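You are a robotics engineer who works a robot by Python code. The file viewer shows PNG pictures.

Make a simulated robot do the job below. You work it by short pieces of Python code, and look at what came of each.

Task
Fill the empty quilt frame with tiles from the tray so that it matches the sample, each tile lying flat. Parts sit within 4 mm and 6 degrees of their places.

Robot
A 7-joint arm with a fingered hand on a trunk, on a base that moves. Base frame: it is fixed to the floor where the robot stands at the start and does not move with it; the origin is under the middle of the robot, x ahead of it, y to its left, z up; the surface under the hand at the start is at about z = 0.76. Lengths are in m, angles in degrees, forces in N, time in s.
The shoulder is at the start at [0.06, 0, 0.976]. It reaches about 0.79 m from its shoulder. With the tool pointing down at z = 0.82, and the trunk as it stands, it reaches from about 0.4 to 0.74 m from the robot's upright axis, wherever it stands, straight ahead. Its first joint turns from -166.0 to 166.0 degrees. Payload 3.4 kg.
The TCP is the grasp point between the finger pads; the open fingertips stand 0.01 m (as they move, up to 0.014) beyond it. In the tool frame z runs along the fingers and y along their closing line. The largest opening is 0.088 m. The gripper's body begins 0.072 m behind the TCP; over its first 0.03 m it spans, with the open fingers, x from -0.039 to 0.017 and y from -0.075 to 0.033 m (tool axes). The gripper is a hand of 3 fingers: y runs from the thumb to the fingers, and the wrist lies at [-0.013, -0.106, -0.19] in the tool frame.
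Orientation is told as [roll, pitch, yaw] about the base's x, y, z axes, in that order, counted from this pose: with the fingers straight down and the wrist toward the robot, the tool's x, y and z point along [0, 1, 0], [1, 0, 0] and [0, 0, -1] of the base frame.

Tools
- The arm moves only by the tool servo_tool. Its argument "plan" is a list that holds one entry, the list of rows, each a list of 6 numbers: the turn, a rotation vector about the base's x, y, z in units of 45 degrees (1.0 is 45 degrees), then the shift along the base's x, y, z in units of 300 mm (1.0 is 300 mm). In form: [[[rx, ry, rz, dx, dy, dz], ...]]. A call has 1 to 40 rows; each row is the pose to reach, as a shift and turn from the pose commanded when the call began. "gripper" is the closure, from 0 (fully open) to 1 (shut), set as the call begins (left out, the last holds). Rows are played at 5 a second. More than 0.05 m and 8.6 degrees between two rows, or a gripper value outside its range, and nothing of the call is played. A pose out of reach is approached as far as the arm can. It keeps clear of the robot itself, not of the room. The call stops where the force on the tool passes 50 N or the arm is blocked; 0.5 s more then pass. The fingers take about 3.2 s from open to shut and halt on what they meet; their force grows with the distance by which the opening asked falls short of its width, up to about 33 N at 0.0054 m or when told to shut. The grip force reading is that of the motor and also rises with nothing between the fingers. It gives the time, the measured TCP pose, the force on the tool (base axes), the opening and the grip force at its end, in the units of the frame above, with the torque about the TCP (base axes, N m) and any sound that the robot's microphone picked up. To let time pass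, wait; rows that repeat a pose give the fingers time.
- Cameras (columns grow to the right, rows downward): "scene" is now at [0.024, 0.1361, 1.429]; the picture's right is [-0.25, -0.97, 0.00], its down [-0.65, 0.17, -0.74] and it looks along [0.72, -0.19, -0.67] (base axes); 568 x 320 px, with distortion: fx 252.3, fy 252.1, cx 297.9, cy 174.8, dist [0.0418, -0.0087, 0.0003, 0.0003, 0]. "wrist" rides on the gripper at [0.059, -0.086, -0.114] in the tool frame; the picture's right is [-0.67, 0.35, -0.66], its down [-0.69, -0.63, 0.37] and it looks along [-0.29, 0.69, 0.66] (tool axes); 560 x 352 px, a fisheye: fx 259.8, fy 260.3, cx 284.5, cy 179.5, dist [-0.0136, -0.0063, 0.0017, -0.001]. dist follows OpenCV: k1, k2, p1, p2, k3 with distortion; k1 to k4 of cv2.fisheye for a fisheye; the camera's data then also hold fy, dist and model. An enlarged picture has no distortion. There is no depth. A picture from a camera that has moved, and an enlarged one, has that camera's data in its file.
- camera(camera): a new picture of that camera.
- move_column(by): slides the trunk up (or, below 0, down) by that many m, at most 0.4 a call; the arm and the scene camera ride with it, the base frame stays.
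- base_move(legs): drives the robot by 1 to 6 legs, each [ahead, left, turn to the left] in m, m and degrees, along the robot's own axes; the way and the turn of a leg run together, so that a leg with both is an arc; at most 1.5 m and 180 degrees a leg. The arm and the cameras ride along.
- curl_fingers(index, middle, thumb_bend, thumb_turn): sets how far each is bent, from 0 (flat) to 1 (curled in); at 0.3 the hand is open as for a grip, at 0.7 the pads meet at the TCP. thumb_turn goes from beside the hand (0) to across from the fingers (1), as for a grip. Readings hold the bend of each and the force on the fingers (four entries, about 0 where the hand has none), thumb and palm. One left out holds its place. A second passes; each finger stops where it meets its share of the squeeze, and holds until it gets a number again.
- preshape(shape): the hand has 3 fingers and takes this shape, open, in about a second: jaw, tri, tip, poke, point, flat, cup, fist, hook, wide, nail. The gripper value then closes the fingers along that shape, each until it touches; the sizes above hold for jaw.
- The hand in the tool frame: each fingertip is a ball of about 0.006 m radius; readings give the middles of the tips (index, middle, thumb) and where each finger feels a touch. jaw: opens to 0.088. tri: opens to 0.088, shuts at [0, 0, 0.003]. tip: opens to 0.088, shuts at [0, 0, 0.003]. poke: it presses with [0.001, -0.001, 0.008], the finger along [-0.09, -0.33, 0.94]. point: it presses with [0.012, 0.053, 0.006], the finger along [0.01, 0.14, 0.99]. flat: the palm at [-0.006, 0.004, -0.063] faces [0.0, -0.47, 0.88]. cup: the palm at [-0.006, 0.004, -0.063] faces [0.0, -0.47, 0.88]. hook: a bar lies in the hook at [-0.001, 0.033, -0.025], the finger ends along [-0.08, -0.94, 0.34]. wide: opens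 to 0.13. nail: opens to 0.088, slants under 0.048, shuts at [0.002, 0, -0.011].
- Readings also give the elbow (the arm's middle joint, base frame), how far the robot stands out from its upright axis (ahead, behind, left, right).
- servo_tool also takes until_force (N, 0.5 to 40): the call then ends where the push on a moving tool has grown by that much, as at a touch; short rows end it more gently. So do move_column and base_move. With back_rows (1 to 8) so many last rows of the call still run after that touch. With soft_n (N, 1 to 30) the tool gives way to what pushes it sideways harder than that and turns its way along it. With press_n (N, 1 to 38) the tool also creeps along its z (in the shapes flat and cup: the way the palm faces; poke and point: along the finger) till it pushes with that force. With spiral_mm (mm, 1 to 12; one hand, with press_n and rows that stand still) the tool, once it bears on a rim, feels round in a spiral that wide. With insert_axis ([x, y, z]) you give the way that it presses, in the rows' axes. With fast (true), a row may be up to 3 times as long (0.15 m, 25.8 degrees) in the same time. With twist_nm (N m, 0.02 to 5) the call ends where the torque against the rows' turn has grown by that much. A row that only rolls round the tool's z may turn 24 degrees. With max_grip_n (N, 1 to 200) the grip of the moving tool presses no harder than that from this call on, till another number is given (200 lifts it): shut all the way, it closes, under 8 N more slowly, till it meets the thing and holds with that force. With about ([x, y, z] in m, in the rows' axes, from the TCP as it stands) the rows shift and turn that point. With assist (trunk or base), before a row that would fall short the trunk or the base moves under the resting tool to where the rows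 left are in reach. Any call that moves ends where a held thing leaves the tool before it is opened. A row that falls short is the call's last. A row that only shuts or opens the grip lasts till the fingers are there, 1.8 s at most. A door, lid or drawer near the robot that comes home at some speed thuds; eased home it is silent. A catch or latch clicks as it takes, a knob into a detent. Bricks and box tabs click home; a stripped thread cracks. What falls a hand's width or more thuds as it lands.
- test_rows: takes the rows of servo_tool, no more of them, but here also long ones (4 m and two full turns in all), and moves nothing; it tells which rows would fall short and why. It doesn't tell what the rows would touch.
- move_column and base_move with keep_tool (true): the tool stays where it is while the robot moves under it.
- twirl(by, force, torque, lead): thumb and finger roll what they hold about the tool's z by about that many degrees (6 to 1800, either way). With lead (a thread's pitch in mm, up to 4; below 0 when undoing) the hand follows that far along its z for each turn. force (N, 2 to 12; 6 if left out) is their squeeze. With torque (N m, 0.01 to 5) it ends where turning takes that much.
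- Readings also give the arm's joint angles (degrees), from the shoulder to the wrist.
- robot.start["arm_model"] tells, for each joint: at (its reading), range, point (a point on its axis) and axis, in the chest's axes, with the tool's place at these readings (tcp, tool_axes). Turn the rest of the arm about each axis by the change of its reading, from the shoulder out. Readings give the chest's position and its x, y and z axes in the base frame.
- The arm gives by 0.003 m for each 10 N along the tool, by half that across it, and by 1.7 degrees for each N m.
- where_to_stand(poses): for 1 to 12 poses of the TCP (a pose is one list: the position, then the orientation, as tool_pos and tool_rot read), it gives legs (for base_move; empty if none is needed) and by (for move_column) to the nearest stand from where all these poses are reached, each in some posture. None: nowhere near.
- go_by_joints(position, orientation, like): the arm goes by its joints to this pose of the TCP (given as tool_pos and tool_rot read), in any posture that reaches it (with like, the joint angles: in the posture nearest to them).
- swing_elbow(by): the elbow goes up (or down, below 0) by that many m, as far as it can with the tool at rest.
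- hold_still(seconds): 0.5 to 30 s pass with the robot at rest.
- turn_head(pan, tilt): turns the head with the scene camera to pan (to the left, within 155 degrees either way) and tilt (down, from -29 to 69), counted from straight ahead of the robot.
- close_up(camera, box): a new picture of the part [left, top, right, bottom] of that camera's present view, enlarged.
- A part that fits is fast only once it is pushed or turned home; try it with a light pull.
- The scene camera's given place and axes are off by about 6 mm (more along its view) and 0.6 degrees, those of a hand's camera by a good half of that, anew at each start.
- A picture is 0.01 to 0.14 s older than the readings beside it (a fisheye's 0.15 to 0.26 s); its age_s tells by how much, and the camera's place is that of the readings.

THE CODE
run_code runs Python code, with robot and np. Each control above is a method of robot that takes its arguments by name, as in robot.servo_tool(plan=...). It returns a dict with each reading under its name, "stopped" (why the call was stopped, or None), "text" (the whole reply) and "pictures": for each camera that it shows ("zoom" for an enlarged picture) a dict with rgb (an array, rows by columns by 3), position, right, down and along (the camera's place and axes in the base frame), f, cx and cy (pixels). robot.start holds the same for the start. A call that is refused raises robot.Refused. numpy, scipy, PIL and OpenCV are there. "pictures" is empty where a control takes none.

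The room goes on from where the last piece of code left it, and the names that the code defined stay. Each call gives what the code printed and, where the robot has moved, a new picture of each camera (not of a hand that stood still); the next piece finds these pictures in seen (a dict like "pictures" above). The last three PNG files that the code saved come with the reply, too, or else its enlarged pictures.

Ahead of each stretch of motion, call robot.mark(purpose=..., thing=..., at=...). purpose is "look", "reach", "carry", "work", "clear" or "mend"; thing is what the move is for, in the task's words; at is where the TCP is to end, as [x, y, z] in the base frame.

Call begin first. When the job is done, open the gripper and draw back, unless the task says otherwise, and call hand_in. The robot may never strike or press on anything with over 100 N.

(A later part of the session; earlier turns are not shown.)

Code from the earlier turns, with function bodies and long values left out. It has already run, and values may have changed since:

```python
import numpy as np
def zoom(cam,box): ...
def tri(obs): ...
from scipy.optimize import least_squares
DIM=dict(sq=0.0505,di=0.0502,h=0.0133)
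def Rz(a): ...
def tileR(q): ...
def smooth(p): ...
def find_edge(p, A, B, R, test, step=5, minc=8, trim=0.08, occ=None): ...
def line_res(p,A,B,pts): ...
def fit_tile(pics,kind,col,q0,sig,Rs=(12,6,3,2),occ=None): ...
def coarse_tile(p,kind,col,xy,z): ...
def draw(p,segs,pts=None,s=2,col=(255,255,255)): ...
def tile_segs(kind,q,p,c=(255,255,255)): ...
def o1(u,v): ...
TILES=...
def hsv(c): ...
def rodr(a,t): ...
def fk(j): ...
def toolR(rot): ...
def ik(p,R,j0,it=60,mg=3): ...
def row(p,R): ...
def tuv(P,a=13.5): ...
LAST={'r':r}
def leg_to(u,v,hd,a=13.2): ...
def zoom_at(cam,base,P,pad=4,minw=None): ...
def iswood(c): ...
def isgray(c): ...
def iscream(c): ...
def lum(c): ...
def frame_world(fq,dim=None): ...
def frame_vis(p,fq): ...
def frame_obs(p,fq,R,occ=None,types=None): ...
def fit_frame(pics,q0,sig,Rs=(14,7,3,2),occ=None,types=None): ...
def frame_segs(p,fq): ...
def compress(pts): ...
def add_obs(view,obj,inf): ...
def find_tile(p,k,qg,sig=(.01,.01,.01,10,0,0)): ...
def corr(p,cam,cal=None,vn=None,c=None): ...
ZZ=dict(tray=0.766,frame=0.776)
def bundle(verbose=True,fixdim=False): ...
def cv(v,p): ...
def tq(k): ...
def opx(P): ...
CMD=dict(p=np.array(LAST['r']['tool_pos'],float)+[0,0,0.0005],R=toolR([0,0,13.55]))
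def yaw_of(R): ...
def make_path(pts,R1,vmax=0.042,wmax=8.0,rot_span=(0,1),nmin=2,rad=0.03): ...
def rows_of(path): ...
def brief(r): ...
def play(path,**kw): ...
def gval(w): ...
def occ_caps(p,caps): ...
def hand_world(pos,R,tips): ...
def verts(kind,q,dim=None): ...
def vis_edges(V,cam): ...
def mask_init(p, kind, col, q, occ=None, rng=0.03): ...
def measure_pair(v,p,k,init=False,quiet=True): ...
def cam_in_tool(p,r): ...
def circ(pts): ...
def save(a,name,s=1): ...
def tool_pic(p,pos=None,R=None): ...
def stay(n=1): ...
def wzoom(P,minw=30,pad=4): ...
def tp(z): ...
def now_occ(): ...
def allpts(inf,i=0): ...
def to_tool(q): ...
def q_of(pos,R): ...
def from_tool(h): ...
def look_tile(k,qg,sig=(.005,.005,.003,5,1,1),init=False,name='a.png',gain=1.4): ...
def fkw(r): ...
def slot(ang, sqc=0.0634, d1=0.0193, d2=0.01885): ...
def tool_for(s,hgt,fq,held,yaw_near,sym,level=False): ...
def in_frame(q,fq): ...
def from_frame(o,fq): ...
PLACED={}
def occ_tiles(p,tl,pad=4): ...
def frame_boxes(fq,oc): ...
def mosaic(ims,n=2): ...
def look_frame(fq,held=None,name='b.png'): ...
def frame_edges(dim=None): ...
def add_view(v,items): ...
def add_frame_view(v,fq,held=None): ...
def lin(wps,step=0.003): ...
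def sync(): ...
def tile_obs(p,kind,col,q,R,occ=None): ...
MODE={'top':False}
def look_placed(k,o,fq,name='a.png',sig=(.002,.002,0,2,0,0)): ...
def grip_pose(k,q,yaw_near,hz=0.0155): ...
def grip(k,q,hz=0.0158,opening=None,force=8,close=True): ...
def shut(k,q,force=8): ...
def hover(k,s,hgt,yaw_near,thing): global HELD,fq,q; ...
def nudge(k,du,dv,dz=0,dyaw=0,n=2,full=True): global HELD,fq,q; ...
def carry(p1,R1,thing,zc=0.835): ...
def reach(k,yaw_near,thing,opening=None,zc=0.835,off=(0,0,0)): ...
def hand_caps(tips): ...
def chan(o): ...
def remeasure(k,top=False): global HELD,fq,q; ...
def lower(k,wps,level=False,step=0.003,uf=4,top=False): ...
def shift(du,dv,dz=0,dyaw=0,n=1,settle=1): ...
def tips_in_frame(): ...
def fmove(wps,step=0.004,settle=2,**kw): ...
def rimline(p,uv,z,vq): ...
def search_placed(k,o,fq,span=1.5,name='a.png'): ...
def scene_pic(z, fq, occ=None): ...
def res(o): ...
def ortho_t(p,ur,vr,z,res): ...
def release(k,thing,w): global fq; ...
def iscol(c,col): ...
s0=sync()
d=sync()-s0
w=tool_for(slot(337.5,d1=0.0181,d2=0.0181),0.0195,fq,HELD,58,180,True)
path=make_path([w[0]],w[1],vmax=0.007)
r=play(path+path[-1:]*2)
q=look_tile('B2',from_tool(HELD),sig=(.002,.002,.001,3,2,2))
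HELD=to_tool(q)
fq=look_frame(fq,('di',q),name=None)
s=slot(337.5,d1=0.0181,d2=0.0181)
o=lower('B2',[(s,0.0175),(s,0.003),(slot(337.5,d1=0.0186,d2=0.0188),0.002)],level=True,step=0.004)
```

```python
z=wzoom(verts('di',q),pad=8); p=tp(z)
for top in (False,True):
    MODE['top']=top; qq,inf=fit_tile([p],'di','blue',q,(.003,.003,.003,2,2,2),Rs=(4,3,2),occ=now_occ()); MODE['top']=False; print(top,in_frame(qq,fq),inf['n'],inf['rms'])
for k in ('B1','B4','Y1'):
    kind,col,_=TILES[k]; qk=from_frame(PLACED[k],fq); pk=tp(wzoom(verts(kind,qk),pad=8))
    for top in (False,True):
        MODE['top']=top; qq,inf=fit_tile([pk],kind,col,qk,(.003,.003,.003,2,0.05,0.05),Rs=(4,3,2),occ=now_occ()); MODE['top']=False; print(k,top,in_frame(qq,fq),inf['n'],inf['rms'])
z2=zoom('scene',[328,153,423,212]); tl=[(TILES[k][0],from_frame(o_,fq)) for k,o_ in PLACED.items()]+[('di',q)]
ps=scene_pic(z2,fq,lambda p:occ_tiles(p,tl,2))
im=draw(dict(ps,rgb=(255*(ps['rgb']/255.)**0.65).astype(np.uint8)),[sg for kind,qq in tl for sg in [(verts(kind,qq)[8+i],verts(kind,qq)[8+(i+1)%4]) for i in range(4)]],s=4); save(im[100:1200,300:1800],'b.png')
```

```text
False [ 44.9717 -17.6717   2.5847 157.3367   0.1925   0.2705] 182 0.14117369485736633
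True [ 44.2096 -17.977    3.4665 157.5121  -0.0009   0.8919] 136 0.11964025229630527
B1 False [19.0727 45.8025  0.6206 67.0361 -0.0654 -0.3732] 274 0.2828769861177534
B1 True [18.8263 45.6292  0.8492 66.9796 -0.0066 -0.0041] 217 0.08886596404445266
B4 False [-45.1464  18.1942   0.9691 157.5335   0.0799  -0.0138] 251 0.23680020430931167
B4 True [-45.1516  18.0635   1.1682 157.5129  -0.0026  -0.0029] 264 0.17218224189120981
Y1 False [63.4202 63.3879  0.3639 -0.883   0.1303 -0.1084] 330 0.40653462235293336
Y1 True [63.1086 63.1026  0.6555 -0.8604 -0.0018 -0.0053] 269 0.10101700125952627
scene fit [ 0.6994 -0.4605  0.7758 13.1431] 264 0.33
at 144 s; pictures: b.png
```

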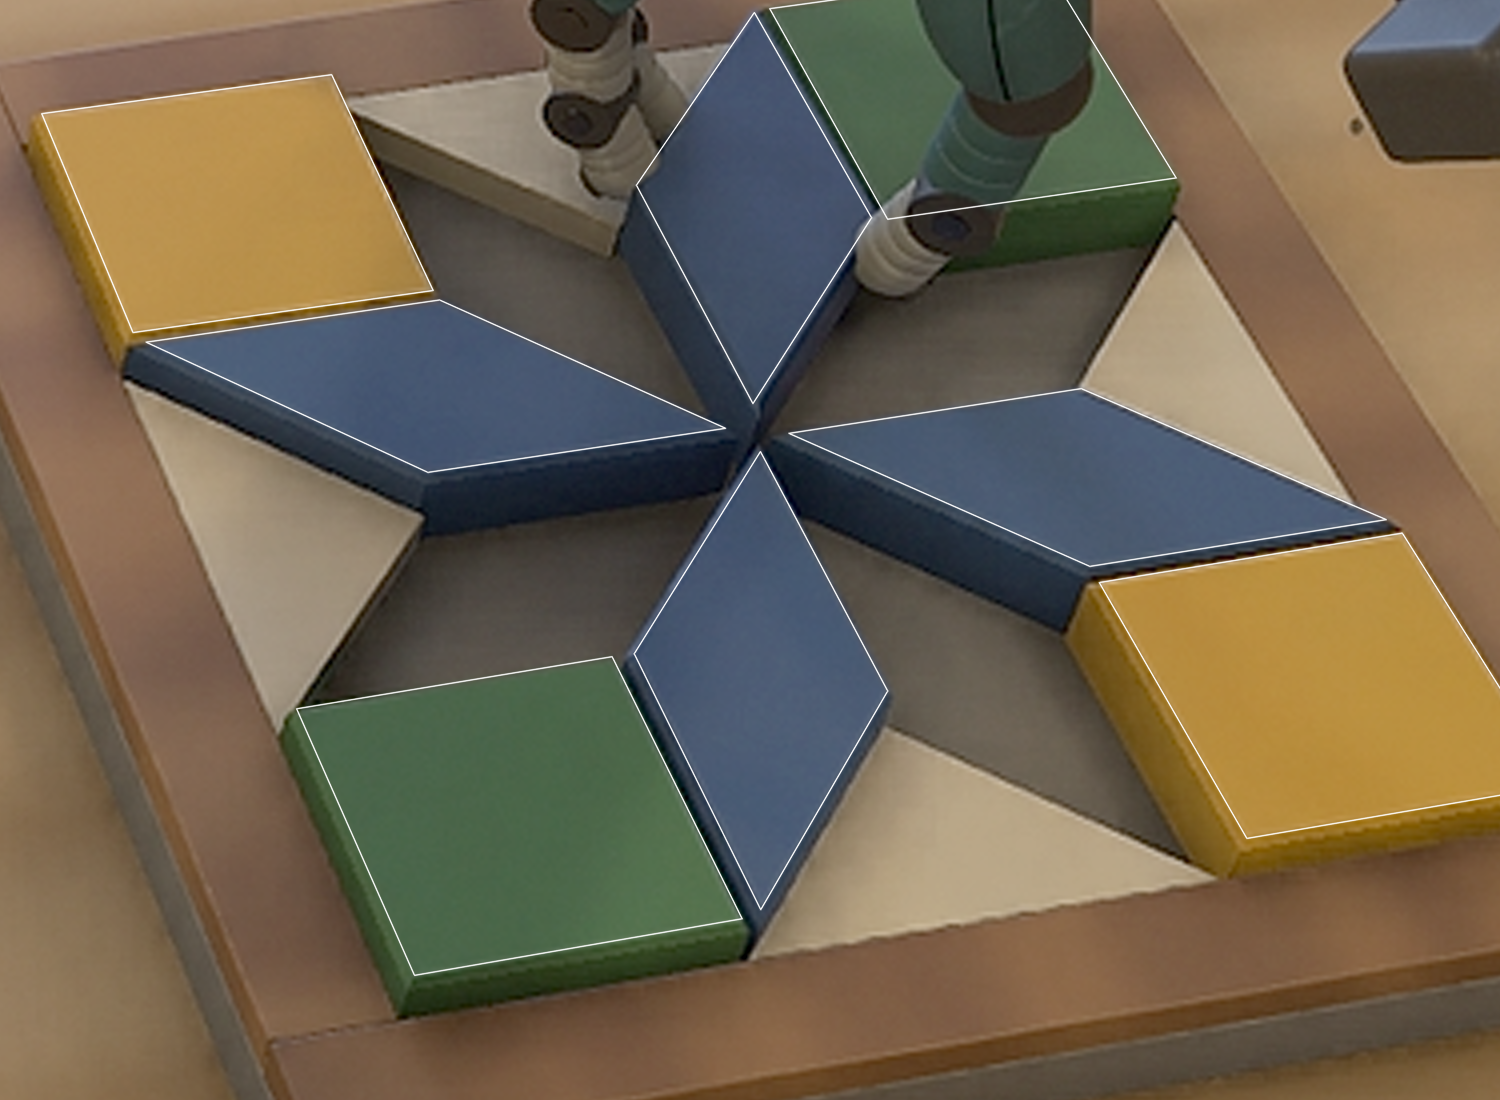

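```python
DS=[]
for k in ('B1','B4','Y1','G1','B3'):
    kind,col,_=TILES[k]; qk=from_frame(PLACED[k],fq); pk=tp(wzoom(verts(kind,qk),pad=8))
    qq,inf=fit_tile([pk],kind,col,qk,(.003,.003,.003,2,0,0),Rs=(4,3,2),occ=now_occ()); DS.append((k,kind,pk,qq,inf['obs'][0][1]))
def res(x):
    dim=dict(DIM,h=DIM['h']+x[0]/1000,ch=DIM['ch']+x[1]/1000,ci=DIM['ci']+x[2]/1000); out=[x[1:3]/0.03]
    for n,(k,kind,pk,qq,O) in enumerate(DS):
        q_=qq.copy(); q_[:3]+=x[3+4*n:6+4*n]/1000; q_[3]+=x[6+4*n]; V=verts(kind,q_,dim); out+=[line_res(pk,V[i],V[j],pts) for i,j,pts in O]
    return np.concatenate(out)
s=least_squares(res,np.zeros(3+4*len(DS)),loss='soft_l1',f_scale=0.3); print(s.x[:3],np.sqrt(np.mean(s.fun**2)),DIM)
for n,(k,kind,pk,qq,O) in enumerate(DS):
    q_=qq.copy(); q_[:3]+=s.x[3+4*n:6+4*n]/1000; print(k,in_frame(q_,fq))
h0=DIM['h']
for h in (0.0134,0.0132,0.0131,0.013):
    DIM['h']=h; qq,inf=fit_tile([p],'di','blue',q,(.003,.003,.003,2,2,2),Rs=(4,3,2),occ=now_occ()); o=in_frame(qq,fq); print(h,o,chan(o),inf['n'],inf['rms'])
DIM['h']=h0
```

```text
[-0.3348  0.0015  0.0143] 0.4232533788906097 {'sq': 0.05126806790936809, 'di': 0.05096735152270169, 'h': 0.0134, 'fi': 0.08913120014740737, 'ap': 0.052524061157734205, 'rh': 0.0074, 'fo': 0.10847195941454017, 'hy': 0.08885233202696716, 'ci': 0.0009717666796089003, 'ch': 0.0015264404952720176, 'th': 0.00755}
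B1 [18.8419 45.649   1.1701 66.9962  0.      0.    ]
B4 [-45.158   18.1069   1.4285 157.5294  -0.      -0.    ]
Y1 [63.075  63.0905  1.017  -0.8684  0.     -0.    ]
G1 [ 63.0086 -62.9213   1.3015  -0.5279  -0.      -0.    ]
B3 [-18.7599 -45.5774   1.2135  67.1975  -0.      -0.    ]
0.0134 [ 44.9717 -17.6717   2.5847 157.3367   0.1925   0.2705] d1 17.67 d2 19.30 yaw err -0.16 182 0.14117369485736633
0.0132 [ 44.6098 -17.8126   3.2019 157.4344   0.1344   0.5887] d1 17.81 d2 18.95 yaw err -0.07 183 0.12770893489993687
0.0131 [ 44.4314 -17.8846   3.5101 157.4828   0.089    0.7431] d1 17.88 d2 18.77 yaw err -0.02 183 0.1225570014399367
0.013 [ 44.2558 -17.9554   3.817  157.5299   0.0469   0.892 ] d1 17.96 d2 18.60 yaw err 0.03 184 0.11991794993914802
at 144 s; pictures: 662_zoom.png, 663_zoom.png, 664_zoom.png
```

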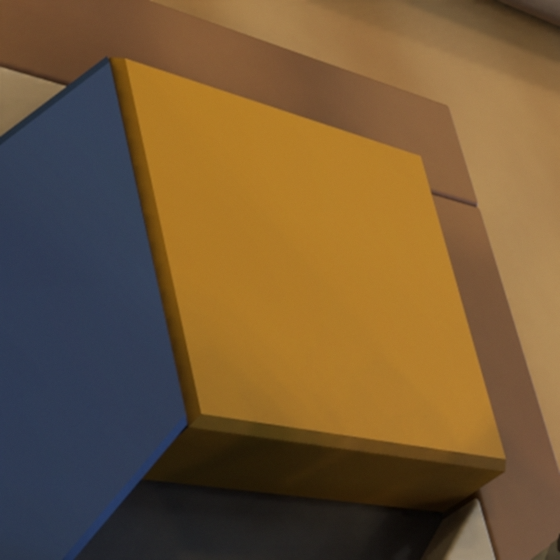

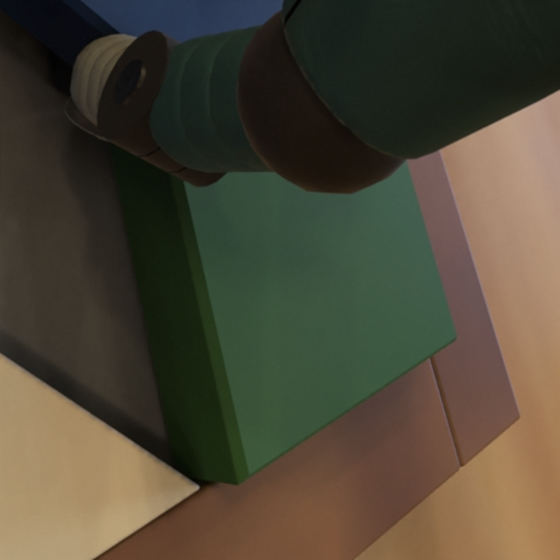

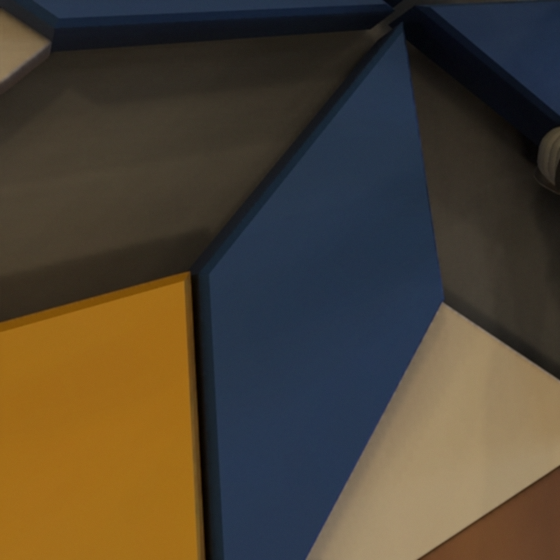

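```python
DIM['h']=0.01302; Z0=1.2
PLACED.update(B1=np.array([18.84,45.66,Z0,67.0,0,0]),B4=np.array([-45.15,18.15,Z0,157.52,0,0]),Y1=np.array([63.08,63.08,Z0,-0.85,0,0]),G1=np.array([63.1,-62.97,Z0,-0.52,0,0]),B3=np.array([-18.72,-45.63,Z0,67.18,0,0]))
for k in PLACED: PLACED[k][2]=Z0
q=look_tile('B2',q,sig=(.003,.003,.003,2,2,2),name=None); HELD=to_tool(q)
r=shift(1.2,-0.8,-1.8,n=2,settle=2); print(r.get('mean force')); o=remeasure('B2')
if np.linalg.norm(r['mean force'])<2.5 and o[2]<3.5: release('B2','blue diamond tile',0.042)
```

```text
B2 [  0.7449  -0.4696   0.7794 170.1304  -0.2486   0.7484] n 185 rms 0.12 edges 6 f 907.5 in tool [ 2.494  -1.6133 15.1937]
t 144.8 stop None pos [ 0.751  -0.4704  0.7939] rot [1.0, -0.1, 57.4] | cmd [ 0.7494 -0.4702  0.7927] 56.89
  F [-0.5, 0.7, 1.5] w 0.0316 grip 7.9 ff [5.7, 3.2, 0.1, 0.0, 6.7, 0.1] tips [[0.0052, 0.0204, 0.0031], [-0.0104, 0.0221, 0.0022], [-0.0001, -0.0231, 0.0015]] j [44.9, 64.3, 20.9, 48.6, 19.9, 64.2, -88.1] elbow [0.417, -0.4802, 1.0582]
[0.0, 1.02, 1.41]
frame [ 0.6979 -0.4606  0.7753 12.6043 -0.195  -0.0138] n 558 rms 0.17
tile in frame [ 45.1673 -19.7199   2.2349 157.4901   0.0238   0.6602] d1 19.72 d2 17.99 yaw err -0.01 n 178 rms 0.18 in tool [ 2.5342 -1.5092 15.1781]
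t 146.0 stop None pos [ 0.751  -0.4706  0.7938] rot [1.0, 0.0, 57.4] | cmd [ 0.7494 -0.4702  0.7927] 56.89
  F [-0.2, 0.0, 1.2] w 0.0419 grip 0.1 ff [0.0, 1.5, 0.1, 0.1, 0.0, 0.0] tips [[0.0046, 0.0255, 0.0026], [-0.0096, 0.0281, 0.0027], [-0.0011, -0.0278, 0.0026]] j [44.9, 64.3, 20.8, 48.6, 19.8, 64.2, -88.1] elbow [0.4171, -0.4795, 1.0611]
frame [ 0.698  -0.4603  0.7755 12.6462 -0.1511 -0.0728] n 571 rms 0.19
B2 lies at [ 45.2852 -20.207    1.1992 157.6408   0.      -0.    ] d1 20.21 d2 17.73 yaw err 0.14 n 160 rms 0.40 edges 4
B2 lies at [ 45.0004 -19.7989   1.186  158.5061   1.1263   0.8945] n 160 rms 0.41 edges 4
[[ 63.0504   0.1427  14.6237]
 [ 74.8176  -8.2133  14.2739]
 [ 28.8447 -41.1289  14.628 ]]
at 146 s; pictures: scene, wrist, a.png
```

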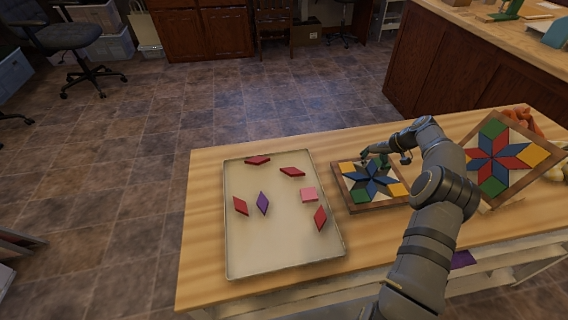

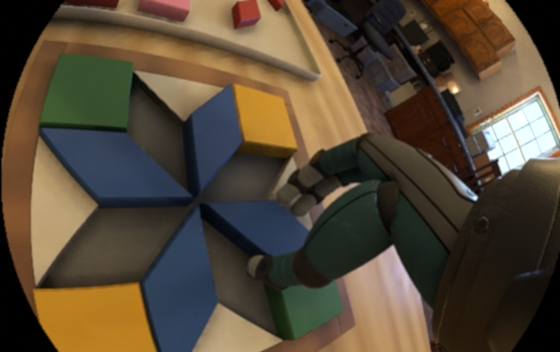

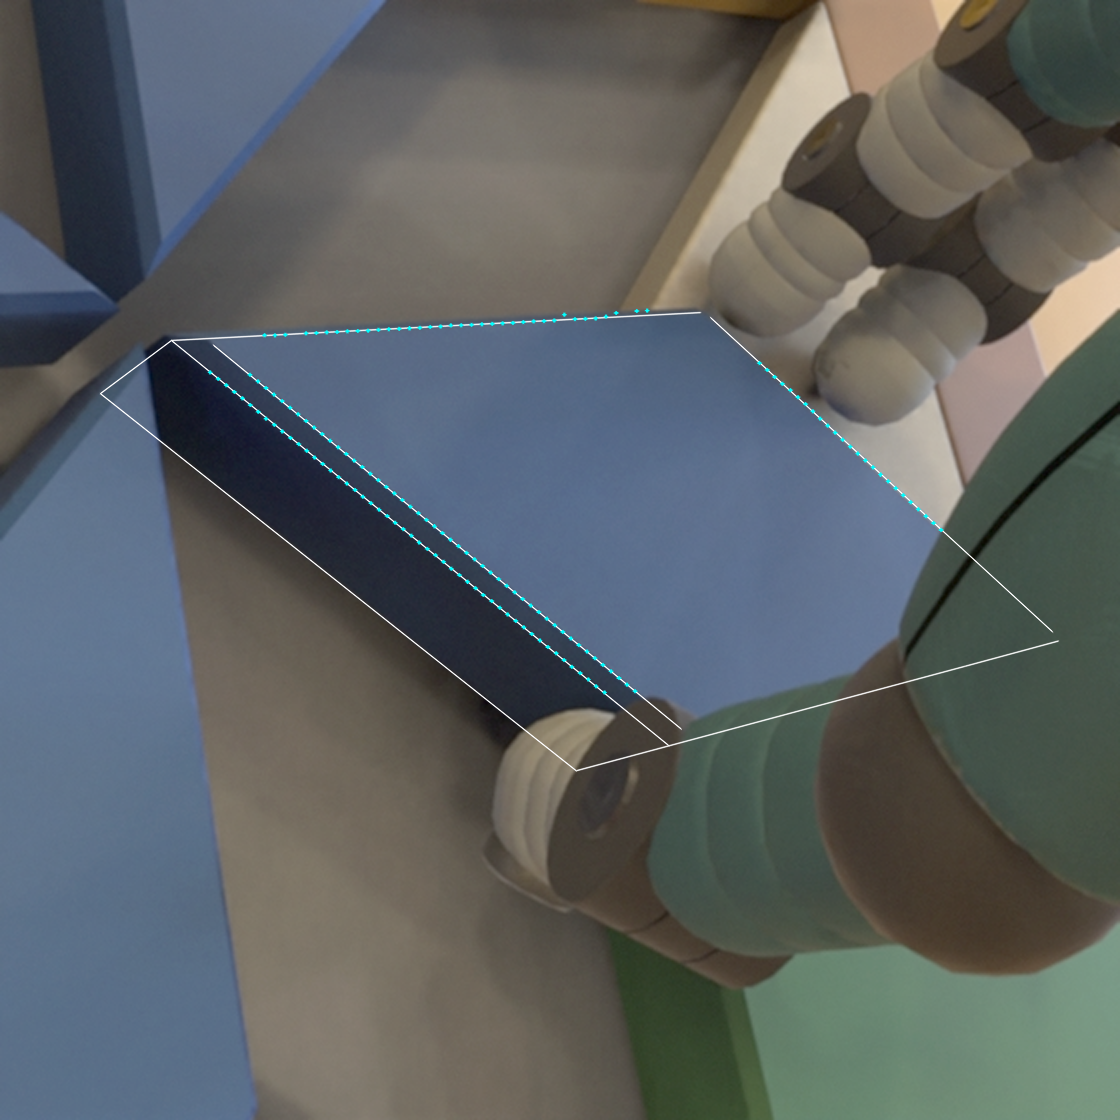

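```python
robot.mark(purpose='work',thing='blue diamond tile',at=(CMD['p']+tileR(fq)@[0.0008,0.0059,0.001]).tolist())
r=fmove([(-1.0,3.6,1.0),(0.8,5.9,1.0)],step=0.0025,until_force=3.5)
fq=look_frame(fq,name=None); print(tips_in_frame())
qq=look_tile('B2',from_frame(np.array([45.6,-18.7,Z0,157.5,0,0]),fq),sig=(.002,.002,0.0001,2,0,0)); PLACED['B2']=in_frame(qq,fq); PLACED['B2'][2]=Z0; print(PLACED['B2'],chan(PLACED['B2']))
search_placed('B2',PLACED['B2'],fq,span=0.5,name=None); search_placed('G1',PLACED['G1'],fq,span=0.5,name=None)
```

```text
t 147.6 stop None pos [ 0.7505 -0.4646  0.7933] rot [1.0, 0.0, 57.4] | cmd [ 0.7489 -0.4643  0.7937] 56.89
  F [0.1, -1.0, 0.5] w 0.0419 grip 0.1 ff [0.0, 0.8, 0.0, 0.0, 0.6, 0.0] tips [[0.0046, 0.0255, 0.0026], [-0.0103, 0.0272, 0.0024], [-0.0001, -0.03, 0.0026]] j [44.7, 63.4, 21.0, 50.2, 20.0, 63.2, -87.8] elbow [0.4194, -0.4769, 1.0668]
  mean F [-0.69, -0.85, 1.02] [None, [-0.0098, 0.0261, 0.0097], [-0.0009, -0.0229, 0.0037]]
frame [ 0.6977 -0.4605  0.7758 12.6334 -0.1605 -0.0615] n 493 rms 0.19
[[ 64.1791   6.195   15.2759]
 [ 75.796   -3.291   15.2174]
 [ 27.7092 -35.9035  15.2884]]
B2 [  0.7465  -0.469    0.7772 169.6392  -0.1605  -0.0615] n 196 rms 0.89 edges 6 f 886.8 in tool [-0.7642 -5.2486 16.5873]
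[ 45.7154 -18.9499   1.2    157.0059  -0.      -0.    ] d1 18.95 d2 18.93 yaw err -0.49
B2 lies at [ 46.1386 -19.2915   1.1986 157.1215  -0.      -0.    ] d1 19.29 d2 18.98 yaw err -0.38 n 139 rms 0.15 edges 4
G1 lies at [ 63.188  -63.4531   1.2     -0.0317   0.      -0.    ]  n 184 rms 0.08 edges 4
at 148 s; pictures: scene, wrist, a.png
```

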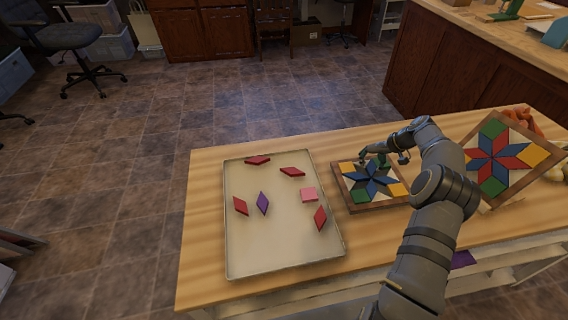

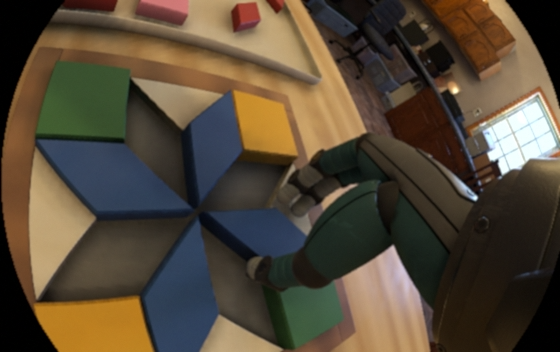

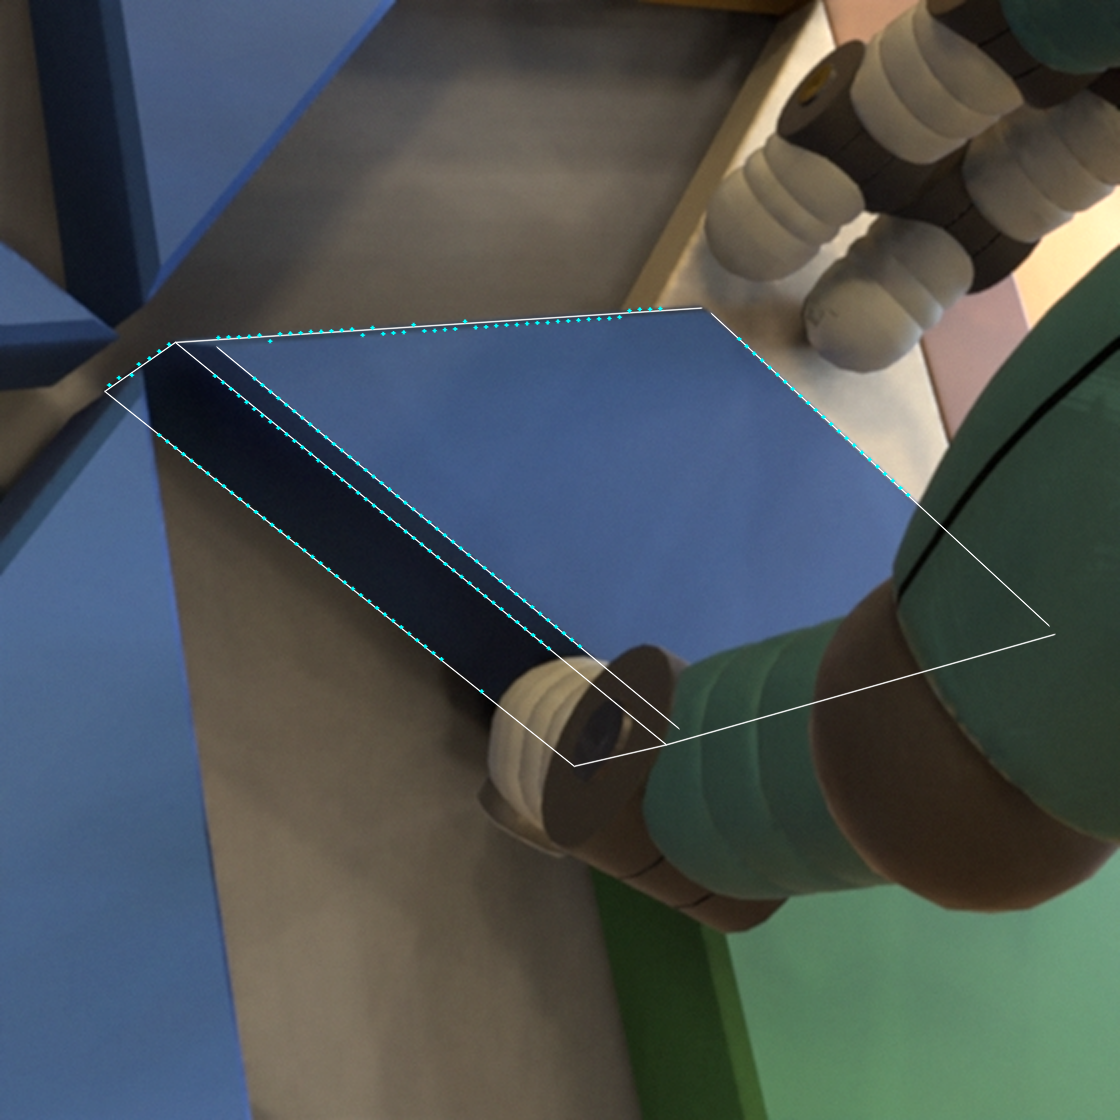

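```python
PLACED['B2']=np.array([45.6,-18.78,Z0,157.1,0,0]); PLACED['G1']=np.array([63.2,-63.45,Z0,0,0,0])
ZZ['tray']=0.7648; FQ=np.array([0.6980,-0.4605,0.7756,12.7,0,0])
q=reach('R4',62,'red diamond tile',0.046)
h0=DIM['h']; DIM['h']=0.0134; look_tile('R4',q,sig=(.005,.005,.002,5,.4,.4),name=None); DIM['h']=h0
ZR4=zoom('wrist',[170,200,320,350]); save(ZR4['rgb']*1.3,'b.png',2)
```

```text
t 150.7 stop None pos [ 0.5539 -0.2891  0.8047] rot [-0.1, -0.2, 63.0] | cmd [ 0.5531 -0.2884  0.8043] 62.23
  F [0.2, 0.2, 1.0] w 0.0458 grip 0.0 ff [0.0, 0.0, 0.0, 0.0, 0.1, 0.0] tips [[0.0051, 0.0289, 0.0037], [-0.0105, 0.0294, 0.0032], [0.0004, -0.029, 0.0033]] j [57.3, 19.6, 40.8, 127.0, 45.1, 31.6, -106.9] elbow [0.2913, -0.4206, 1.215]
R4 [  0.5504  -0.2869   0.7648 173.9781  -0.1314   0.1069] n 221 rms 0.12 edges 7 f 954.6 in tool [ 3.0377  0.1368 39.5095]
R4 [  0.5509  -0.2865   0.7637 173.8396   0.1204  -0.3541] n 221 rms 0.17 edges 7 f 954.6 in tool [ 2.7952  0.6832 40.6108]
at 151 s; pictures: scene, wrist, a.png, b.png
```

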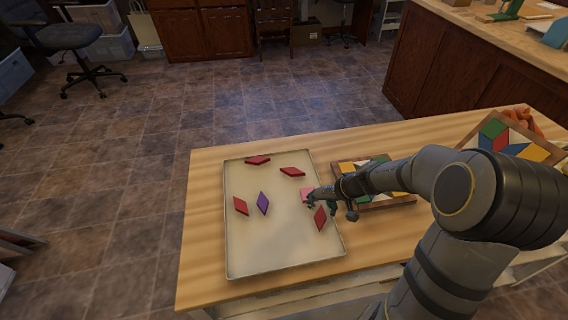

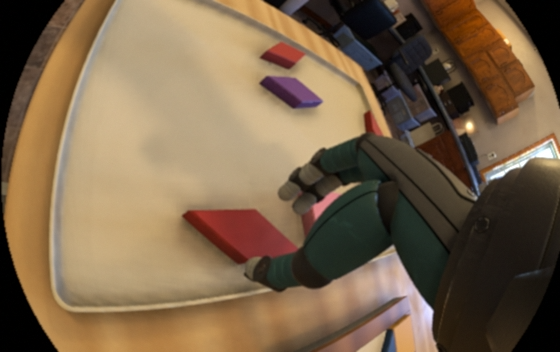

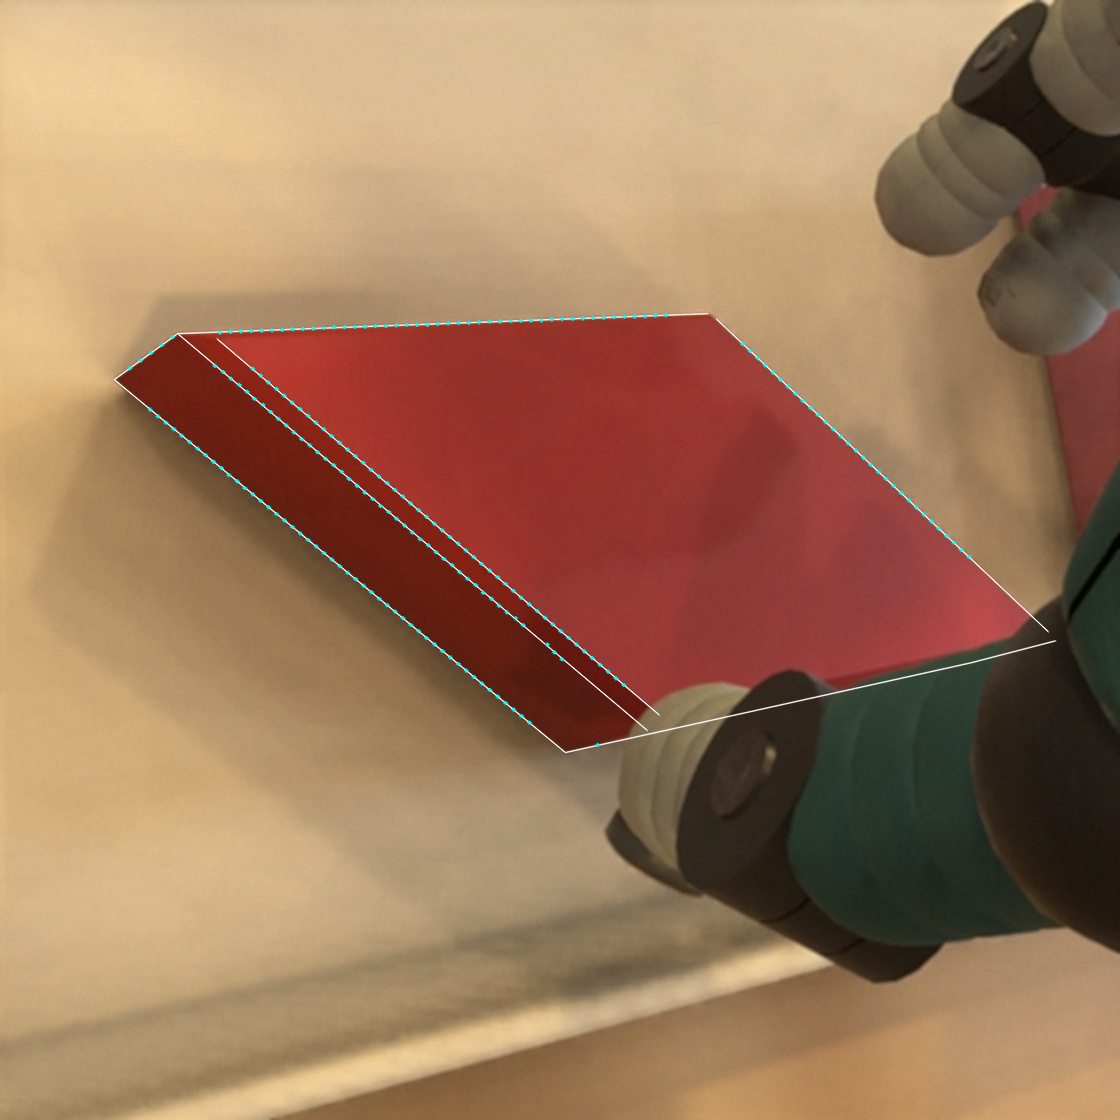

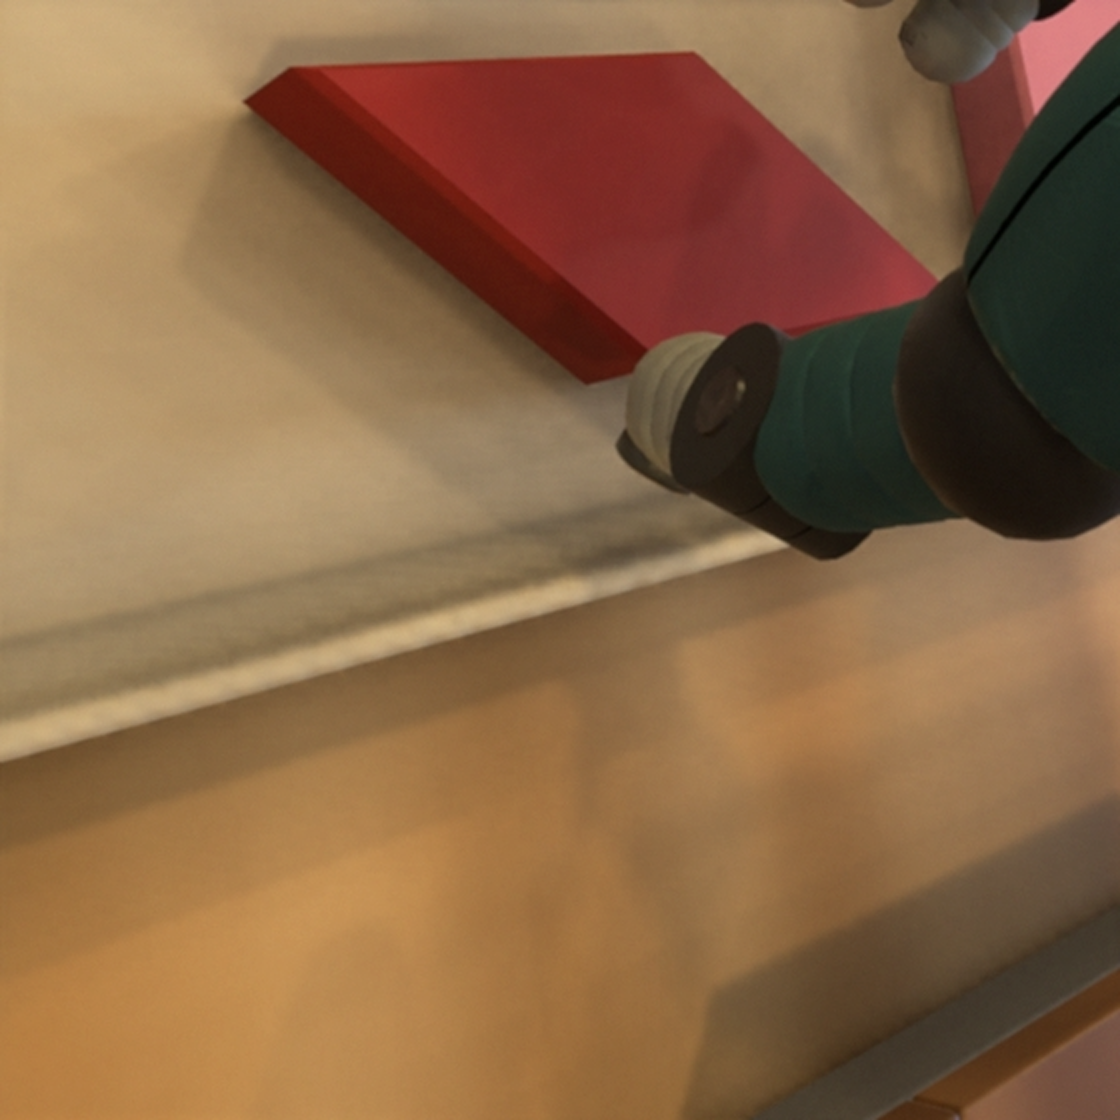

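```python
import inspect
print(DIM)
from PIL import Image
a=robot.camera(camera='scene')['pictures']['scene']; b=robot.camera(camera='wrist')['pictures']['wrist']
Image.fromarray(a['rgb']).resize((1136,640),Image.LANCZOS).save('a.png'); Image.fromarray(b['rgb']).resize((1120,704),Image.LANCZOS).save('b.png')
```

```text
{'sq': 0.05126806790936809, 'di': 0.05096735152270169, 'h': 0.01302, 'fi': 0.08913120014740737, 'ap': 0.052524061157734205, 'rh': 0.0074, 'fo': 0.10847195941454017, 'hy': 0.08885233202696716, 'ci': 0.0009717666796089003, 'ch': 0.0015264404952720176, 'th': 0.00755}
at 151 s; pictures: a.png, b.png
```

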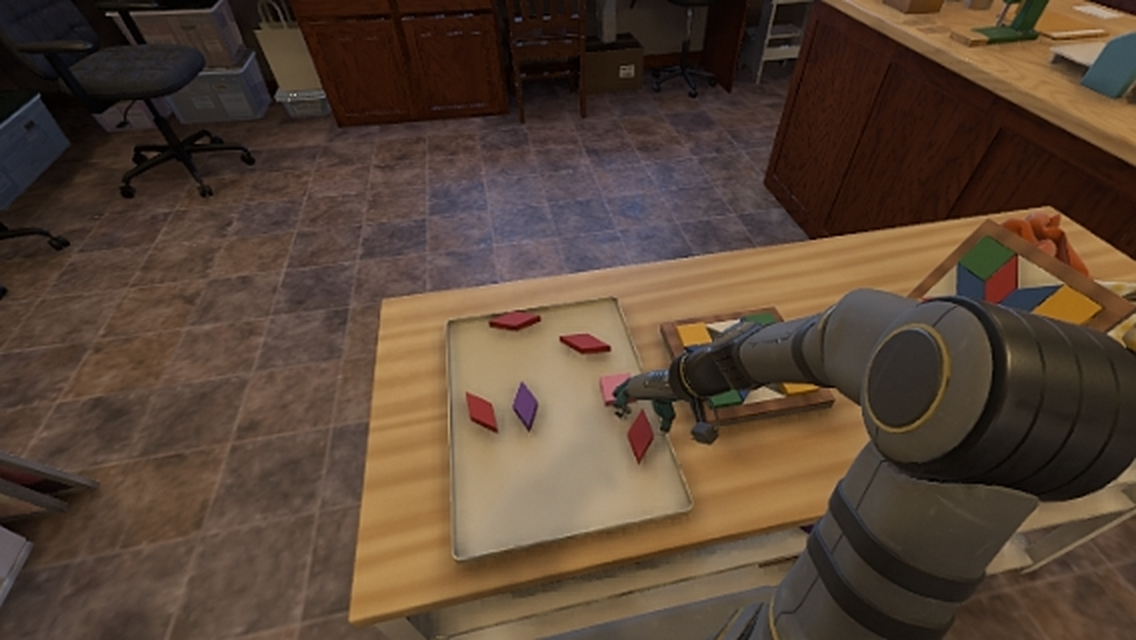

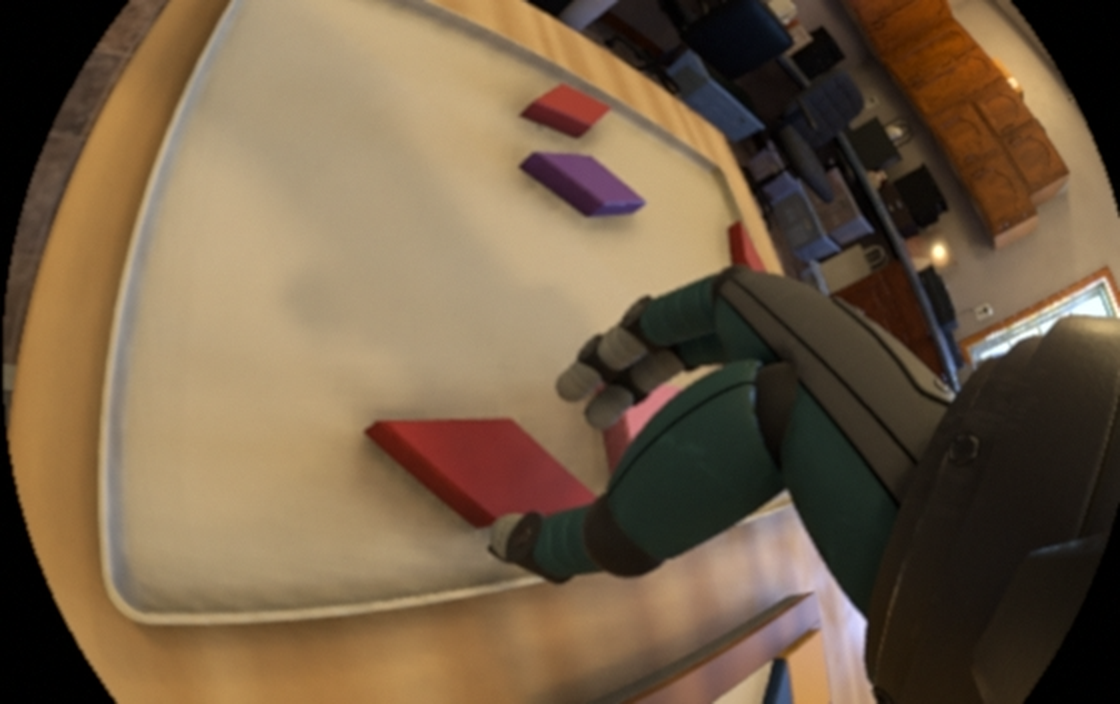

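```python
g,_=grip_pose('R4',q,62,0.0145)
robot.mark(purpose='reach',thing='red diamond tile',at=g.tolist())
HELD=grip('R4',q,0.0145,opening=0.043)
print(HELD[0]*1000)
# hole geometry from the placed neighbours
def poly(kind,o):
    V=verts(kind,np.r_[0,0,0,0,0,0]); return V
print(verts('di',np.zeros(6))*1000); print(verts('sq',np.zeros(6))*1000)
```

```text
t 151.9 stop None pos [ 0.5529 -0.2879  0.7794] rot [-0.2, -0.1, 62.4] | cmd [ 0.5529 -0.2882  0.7793] 61.48
  F [-0.2, 1.0, -0.8] w 0.0428 grip 0.0 ff [0.0, 0.0, 0.0, 0.0, 0.0, 0.0] tips [[0.0052, 0.0283, 0.0025], [-0.0096, 0.0272, 0.0029], [-0.0004, -0.0279, 0.0031]] j [56.9, 25.0, 40.5, 127.3, 45.7, 26.6, -110.2] elbow [0.3118, -0.4363, 1.2011]
t 153.3 stop None pos [ 0.5531 -0.2877  0.7789] rot [-0.2, -0.1, 62.4] | cmd [ 0.5529 -0.2882  0.7793] 61.48
  F [-0.1, -0.7, 0.3] w 0.0323 grip 7.4 ff [4.1, 3.1, 0.0, 0.1, 7.1, 0.1] tips [[0.0049, 0.0218, 0.003], [-0.0094, 0.0221, 0.0032], [0.0006, -0.0215, 0.0022]] j [56.8, 25.1, 40.5, 127.3, 45.7, 26.5, -110.2] elbow [0.3118, -0.4396, 1.2009]
  touch [[0.0045, 0.0179, 0.0027], [-0.0096, 0.0186, 0.0024], [0.001, -0.0191, 0.0019]]
R4 [  0.5489  -0.2867   0.7657 173.2844  -0.7599   0.6218] n 180 rms 0.16 edges 6 f 911.3 in tool [ 4.2309 -0.6332 13.606 ]
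[ 4.2309 -0.6332 13.606 ]
Traceback (most recent call last):
  File "code20", line 4, in verts
    dim=dim or DIM; P=poly(kind,dim); rin=dim['sq']/2 if kind=='sq' else dim['di']*0.35355
                      ~~~~^^^^^^^^^^
  File "code88", line 7, in poly
    V=verts(kind,np.r_[0,0,0,0,0,0]); return V
  File "code20", line 4, in verts
    dim=dim or DIM; P=poly(kind,dim); rin=dim['sq']/2 if kind=='sq' else dim['di']*0.35355
                      ~~~~^^^^^^^^^^
  File "code88", line 7, in poly
    V=verts(kind,np.r_[0,0,0,0,0,0]); return V
                 ~~~~~^^^^^^^^^^^^^
RecursionError: maximum recursion depth exceeded
at 153 s; pictures: scene, wrist, a.png
```

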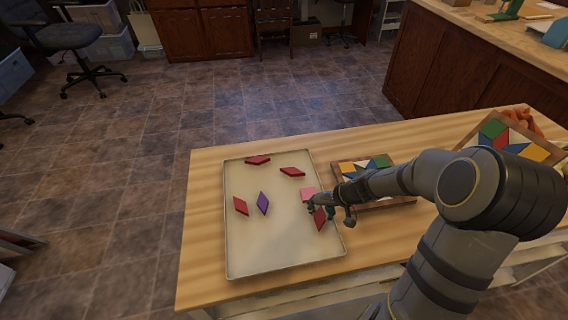

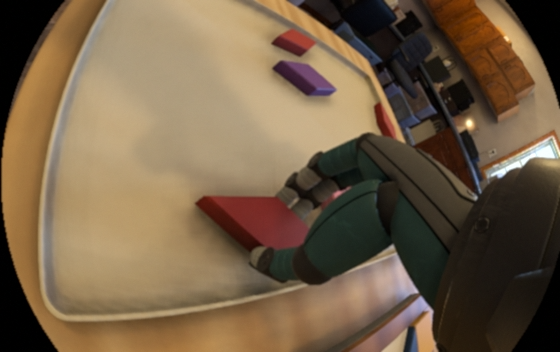

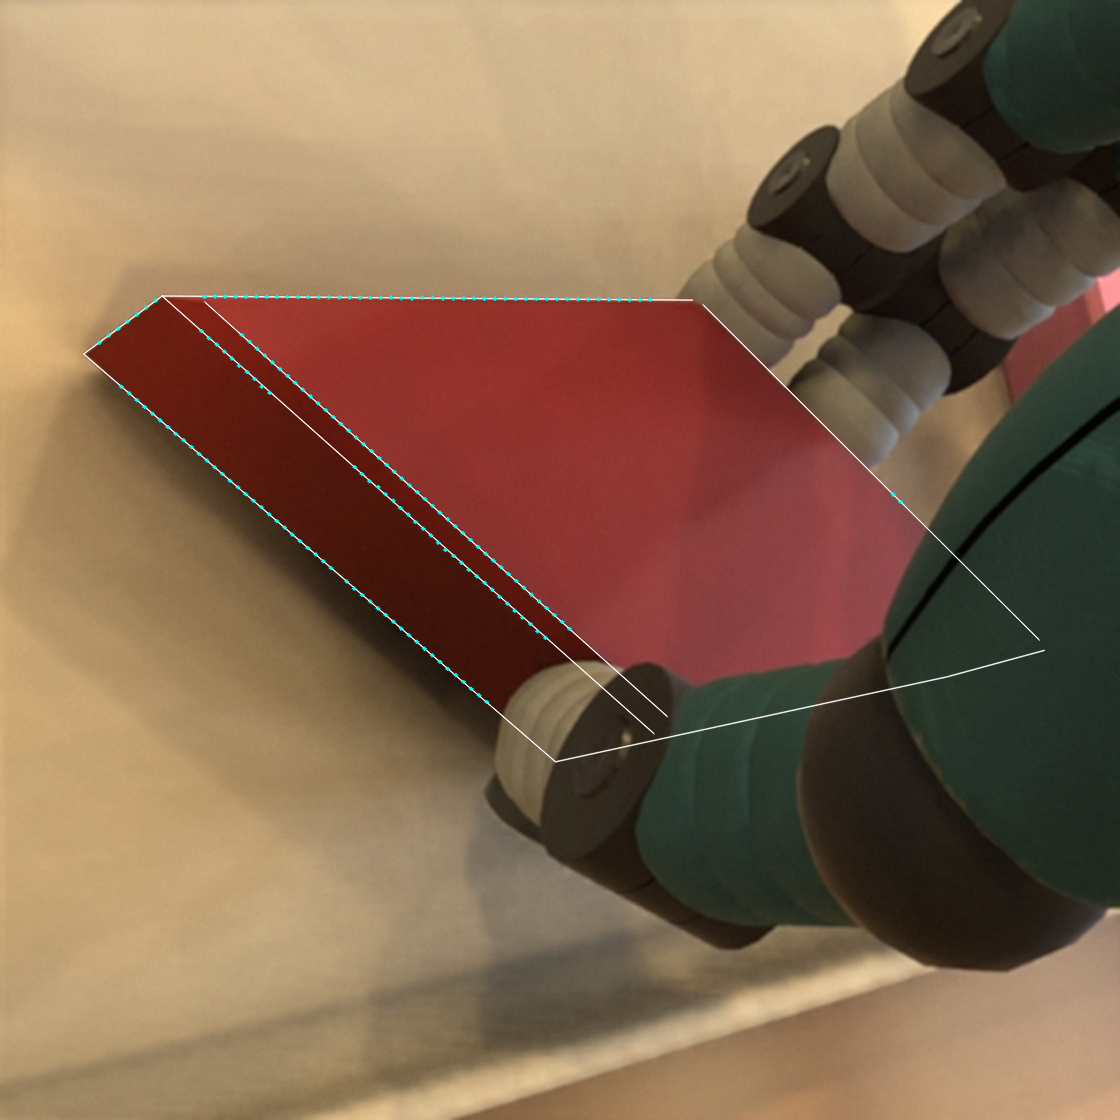

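```python
import linecache
def poly(kind,dim=None):
    dim=dim or DIM
    if kind=='sq':
        s=dim['sq']/2; return np.array([[s,s],[-s,s],[-s,-s],[s,-s]])
    L=dim['di']*np.cos(np.pi/8); W=dim['di']*np.sin(np.pi/8); return np.array([[L,0],[0,W],[-L,0],[0,-W]])
S4=slot(292.5,d1=0.01843,d2=0.0181); print(S4)
hover('R4',S4,0.0215,13,'red diamond tile')
print(tips_in_frame())
```

```text
[  0.0184  -0.044  292.5   ]
t 156.9 stop None pos [ 0.7285 -0.5045  0.8116] rot [-0.1, 0.2, 13.9] | cmd [ 0.7273 -0.5034  0.8107] 13.4
  F [-0.4, 0.1, -0.8] w 0.0297 grip 7.9 ff [4.4, 2.7, 0.0, 0.0, 7.1, 0.0] tips [[0.0049, 0.0218, 0.003], [-0.0094, 0.0221, 0.0032], [0.001, -0.0226, 0.003]] j [45.8, 40.6, 13.0, 85.5, 29.5, 27.9, -61.5] elbow [0.3688, -0.4575, 1.1497]
  touch [[0.005, 0.0186, 0.0018], [-0.009, 0.0179, 0.0027], [0.0002, -0.0175, 0.0024]]
R4 [  0.7255  -0.4991   0.7964 125.7099   0.0807  -0.2084] n 189 rms 0.24 edges 6 f 904.5 in tool [ 4.523  -0.7273 14.2735]
frame [ 0.6989 -0.46    0.7754 12.6187  0.1437 -0.1439] n 652 rms 0.27
tile in frame [ 17.4499 -44.0064  21.0406 113.0914  -0.0755  -0.0492] aim [ 18.43   -44.0273 292.5   ]
[[ 40.0037 -43.3028  32.2452]
 [ 40.4969 -57.5978  32.0708]
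 [ -4.3392 -47.8041  32.3867]]
at 157 s; pictures: scene, wrist, a.png, b.png
```

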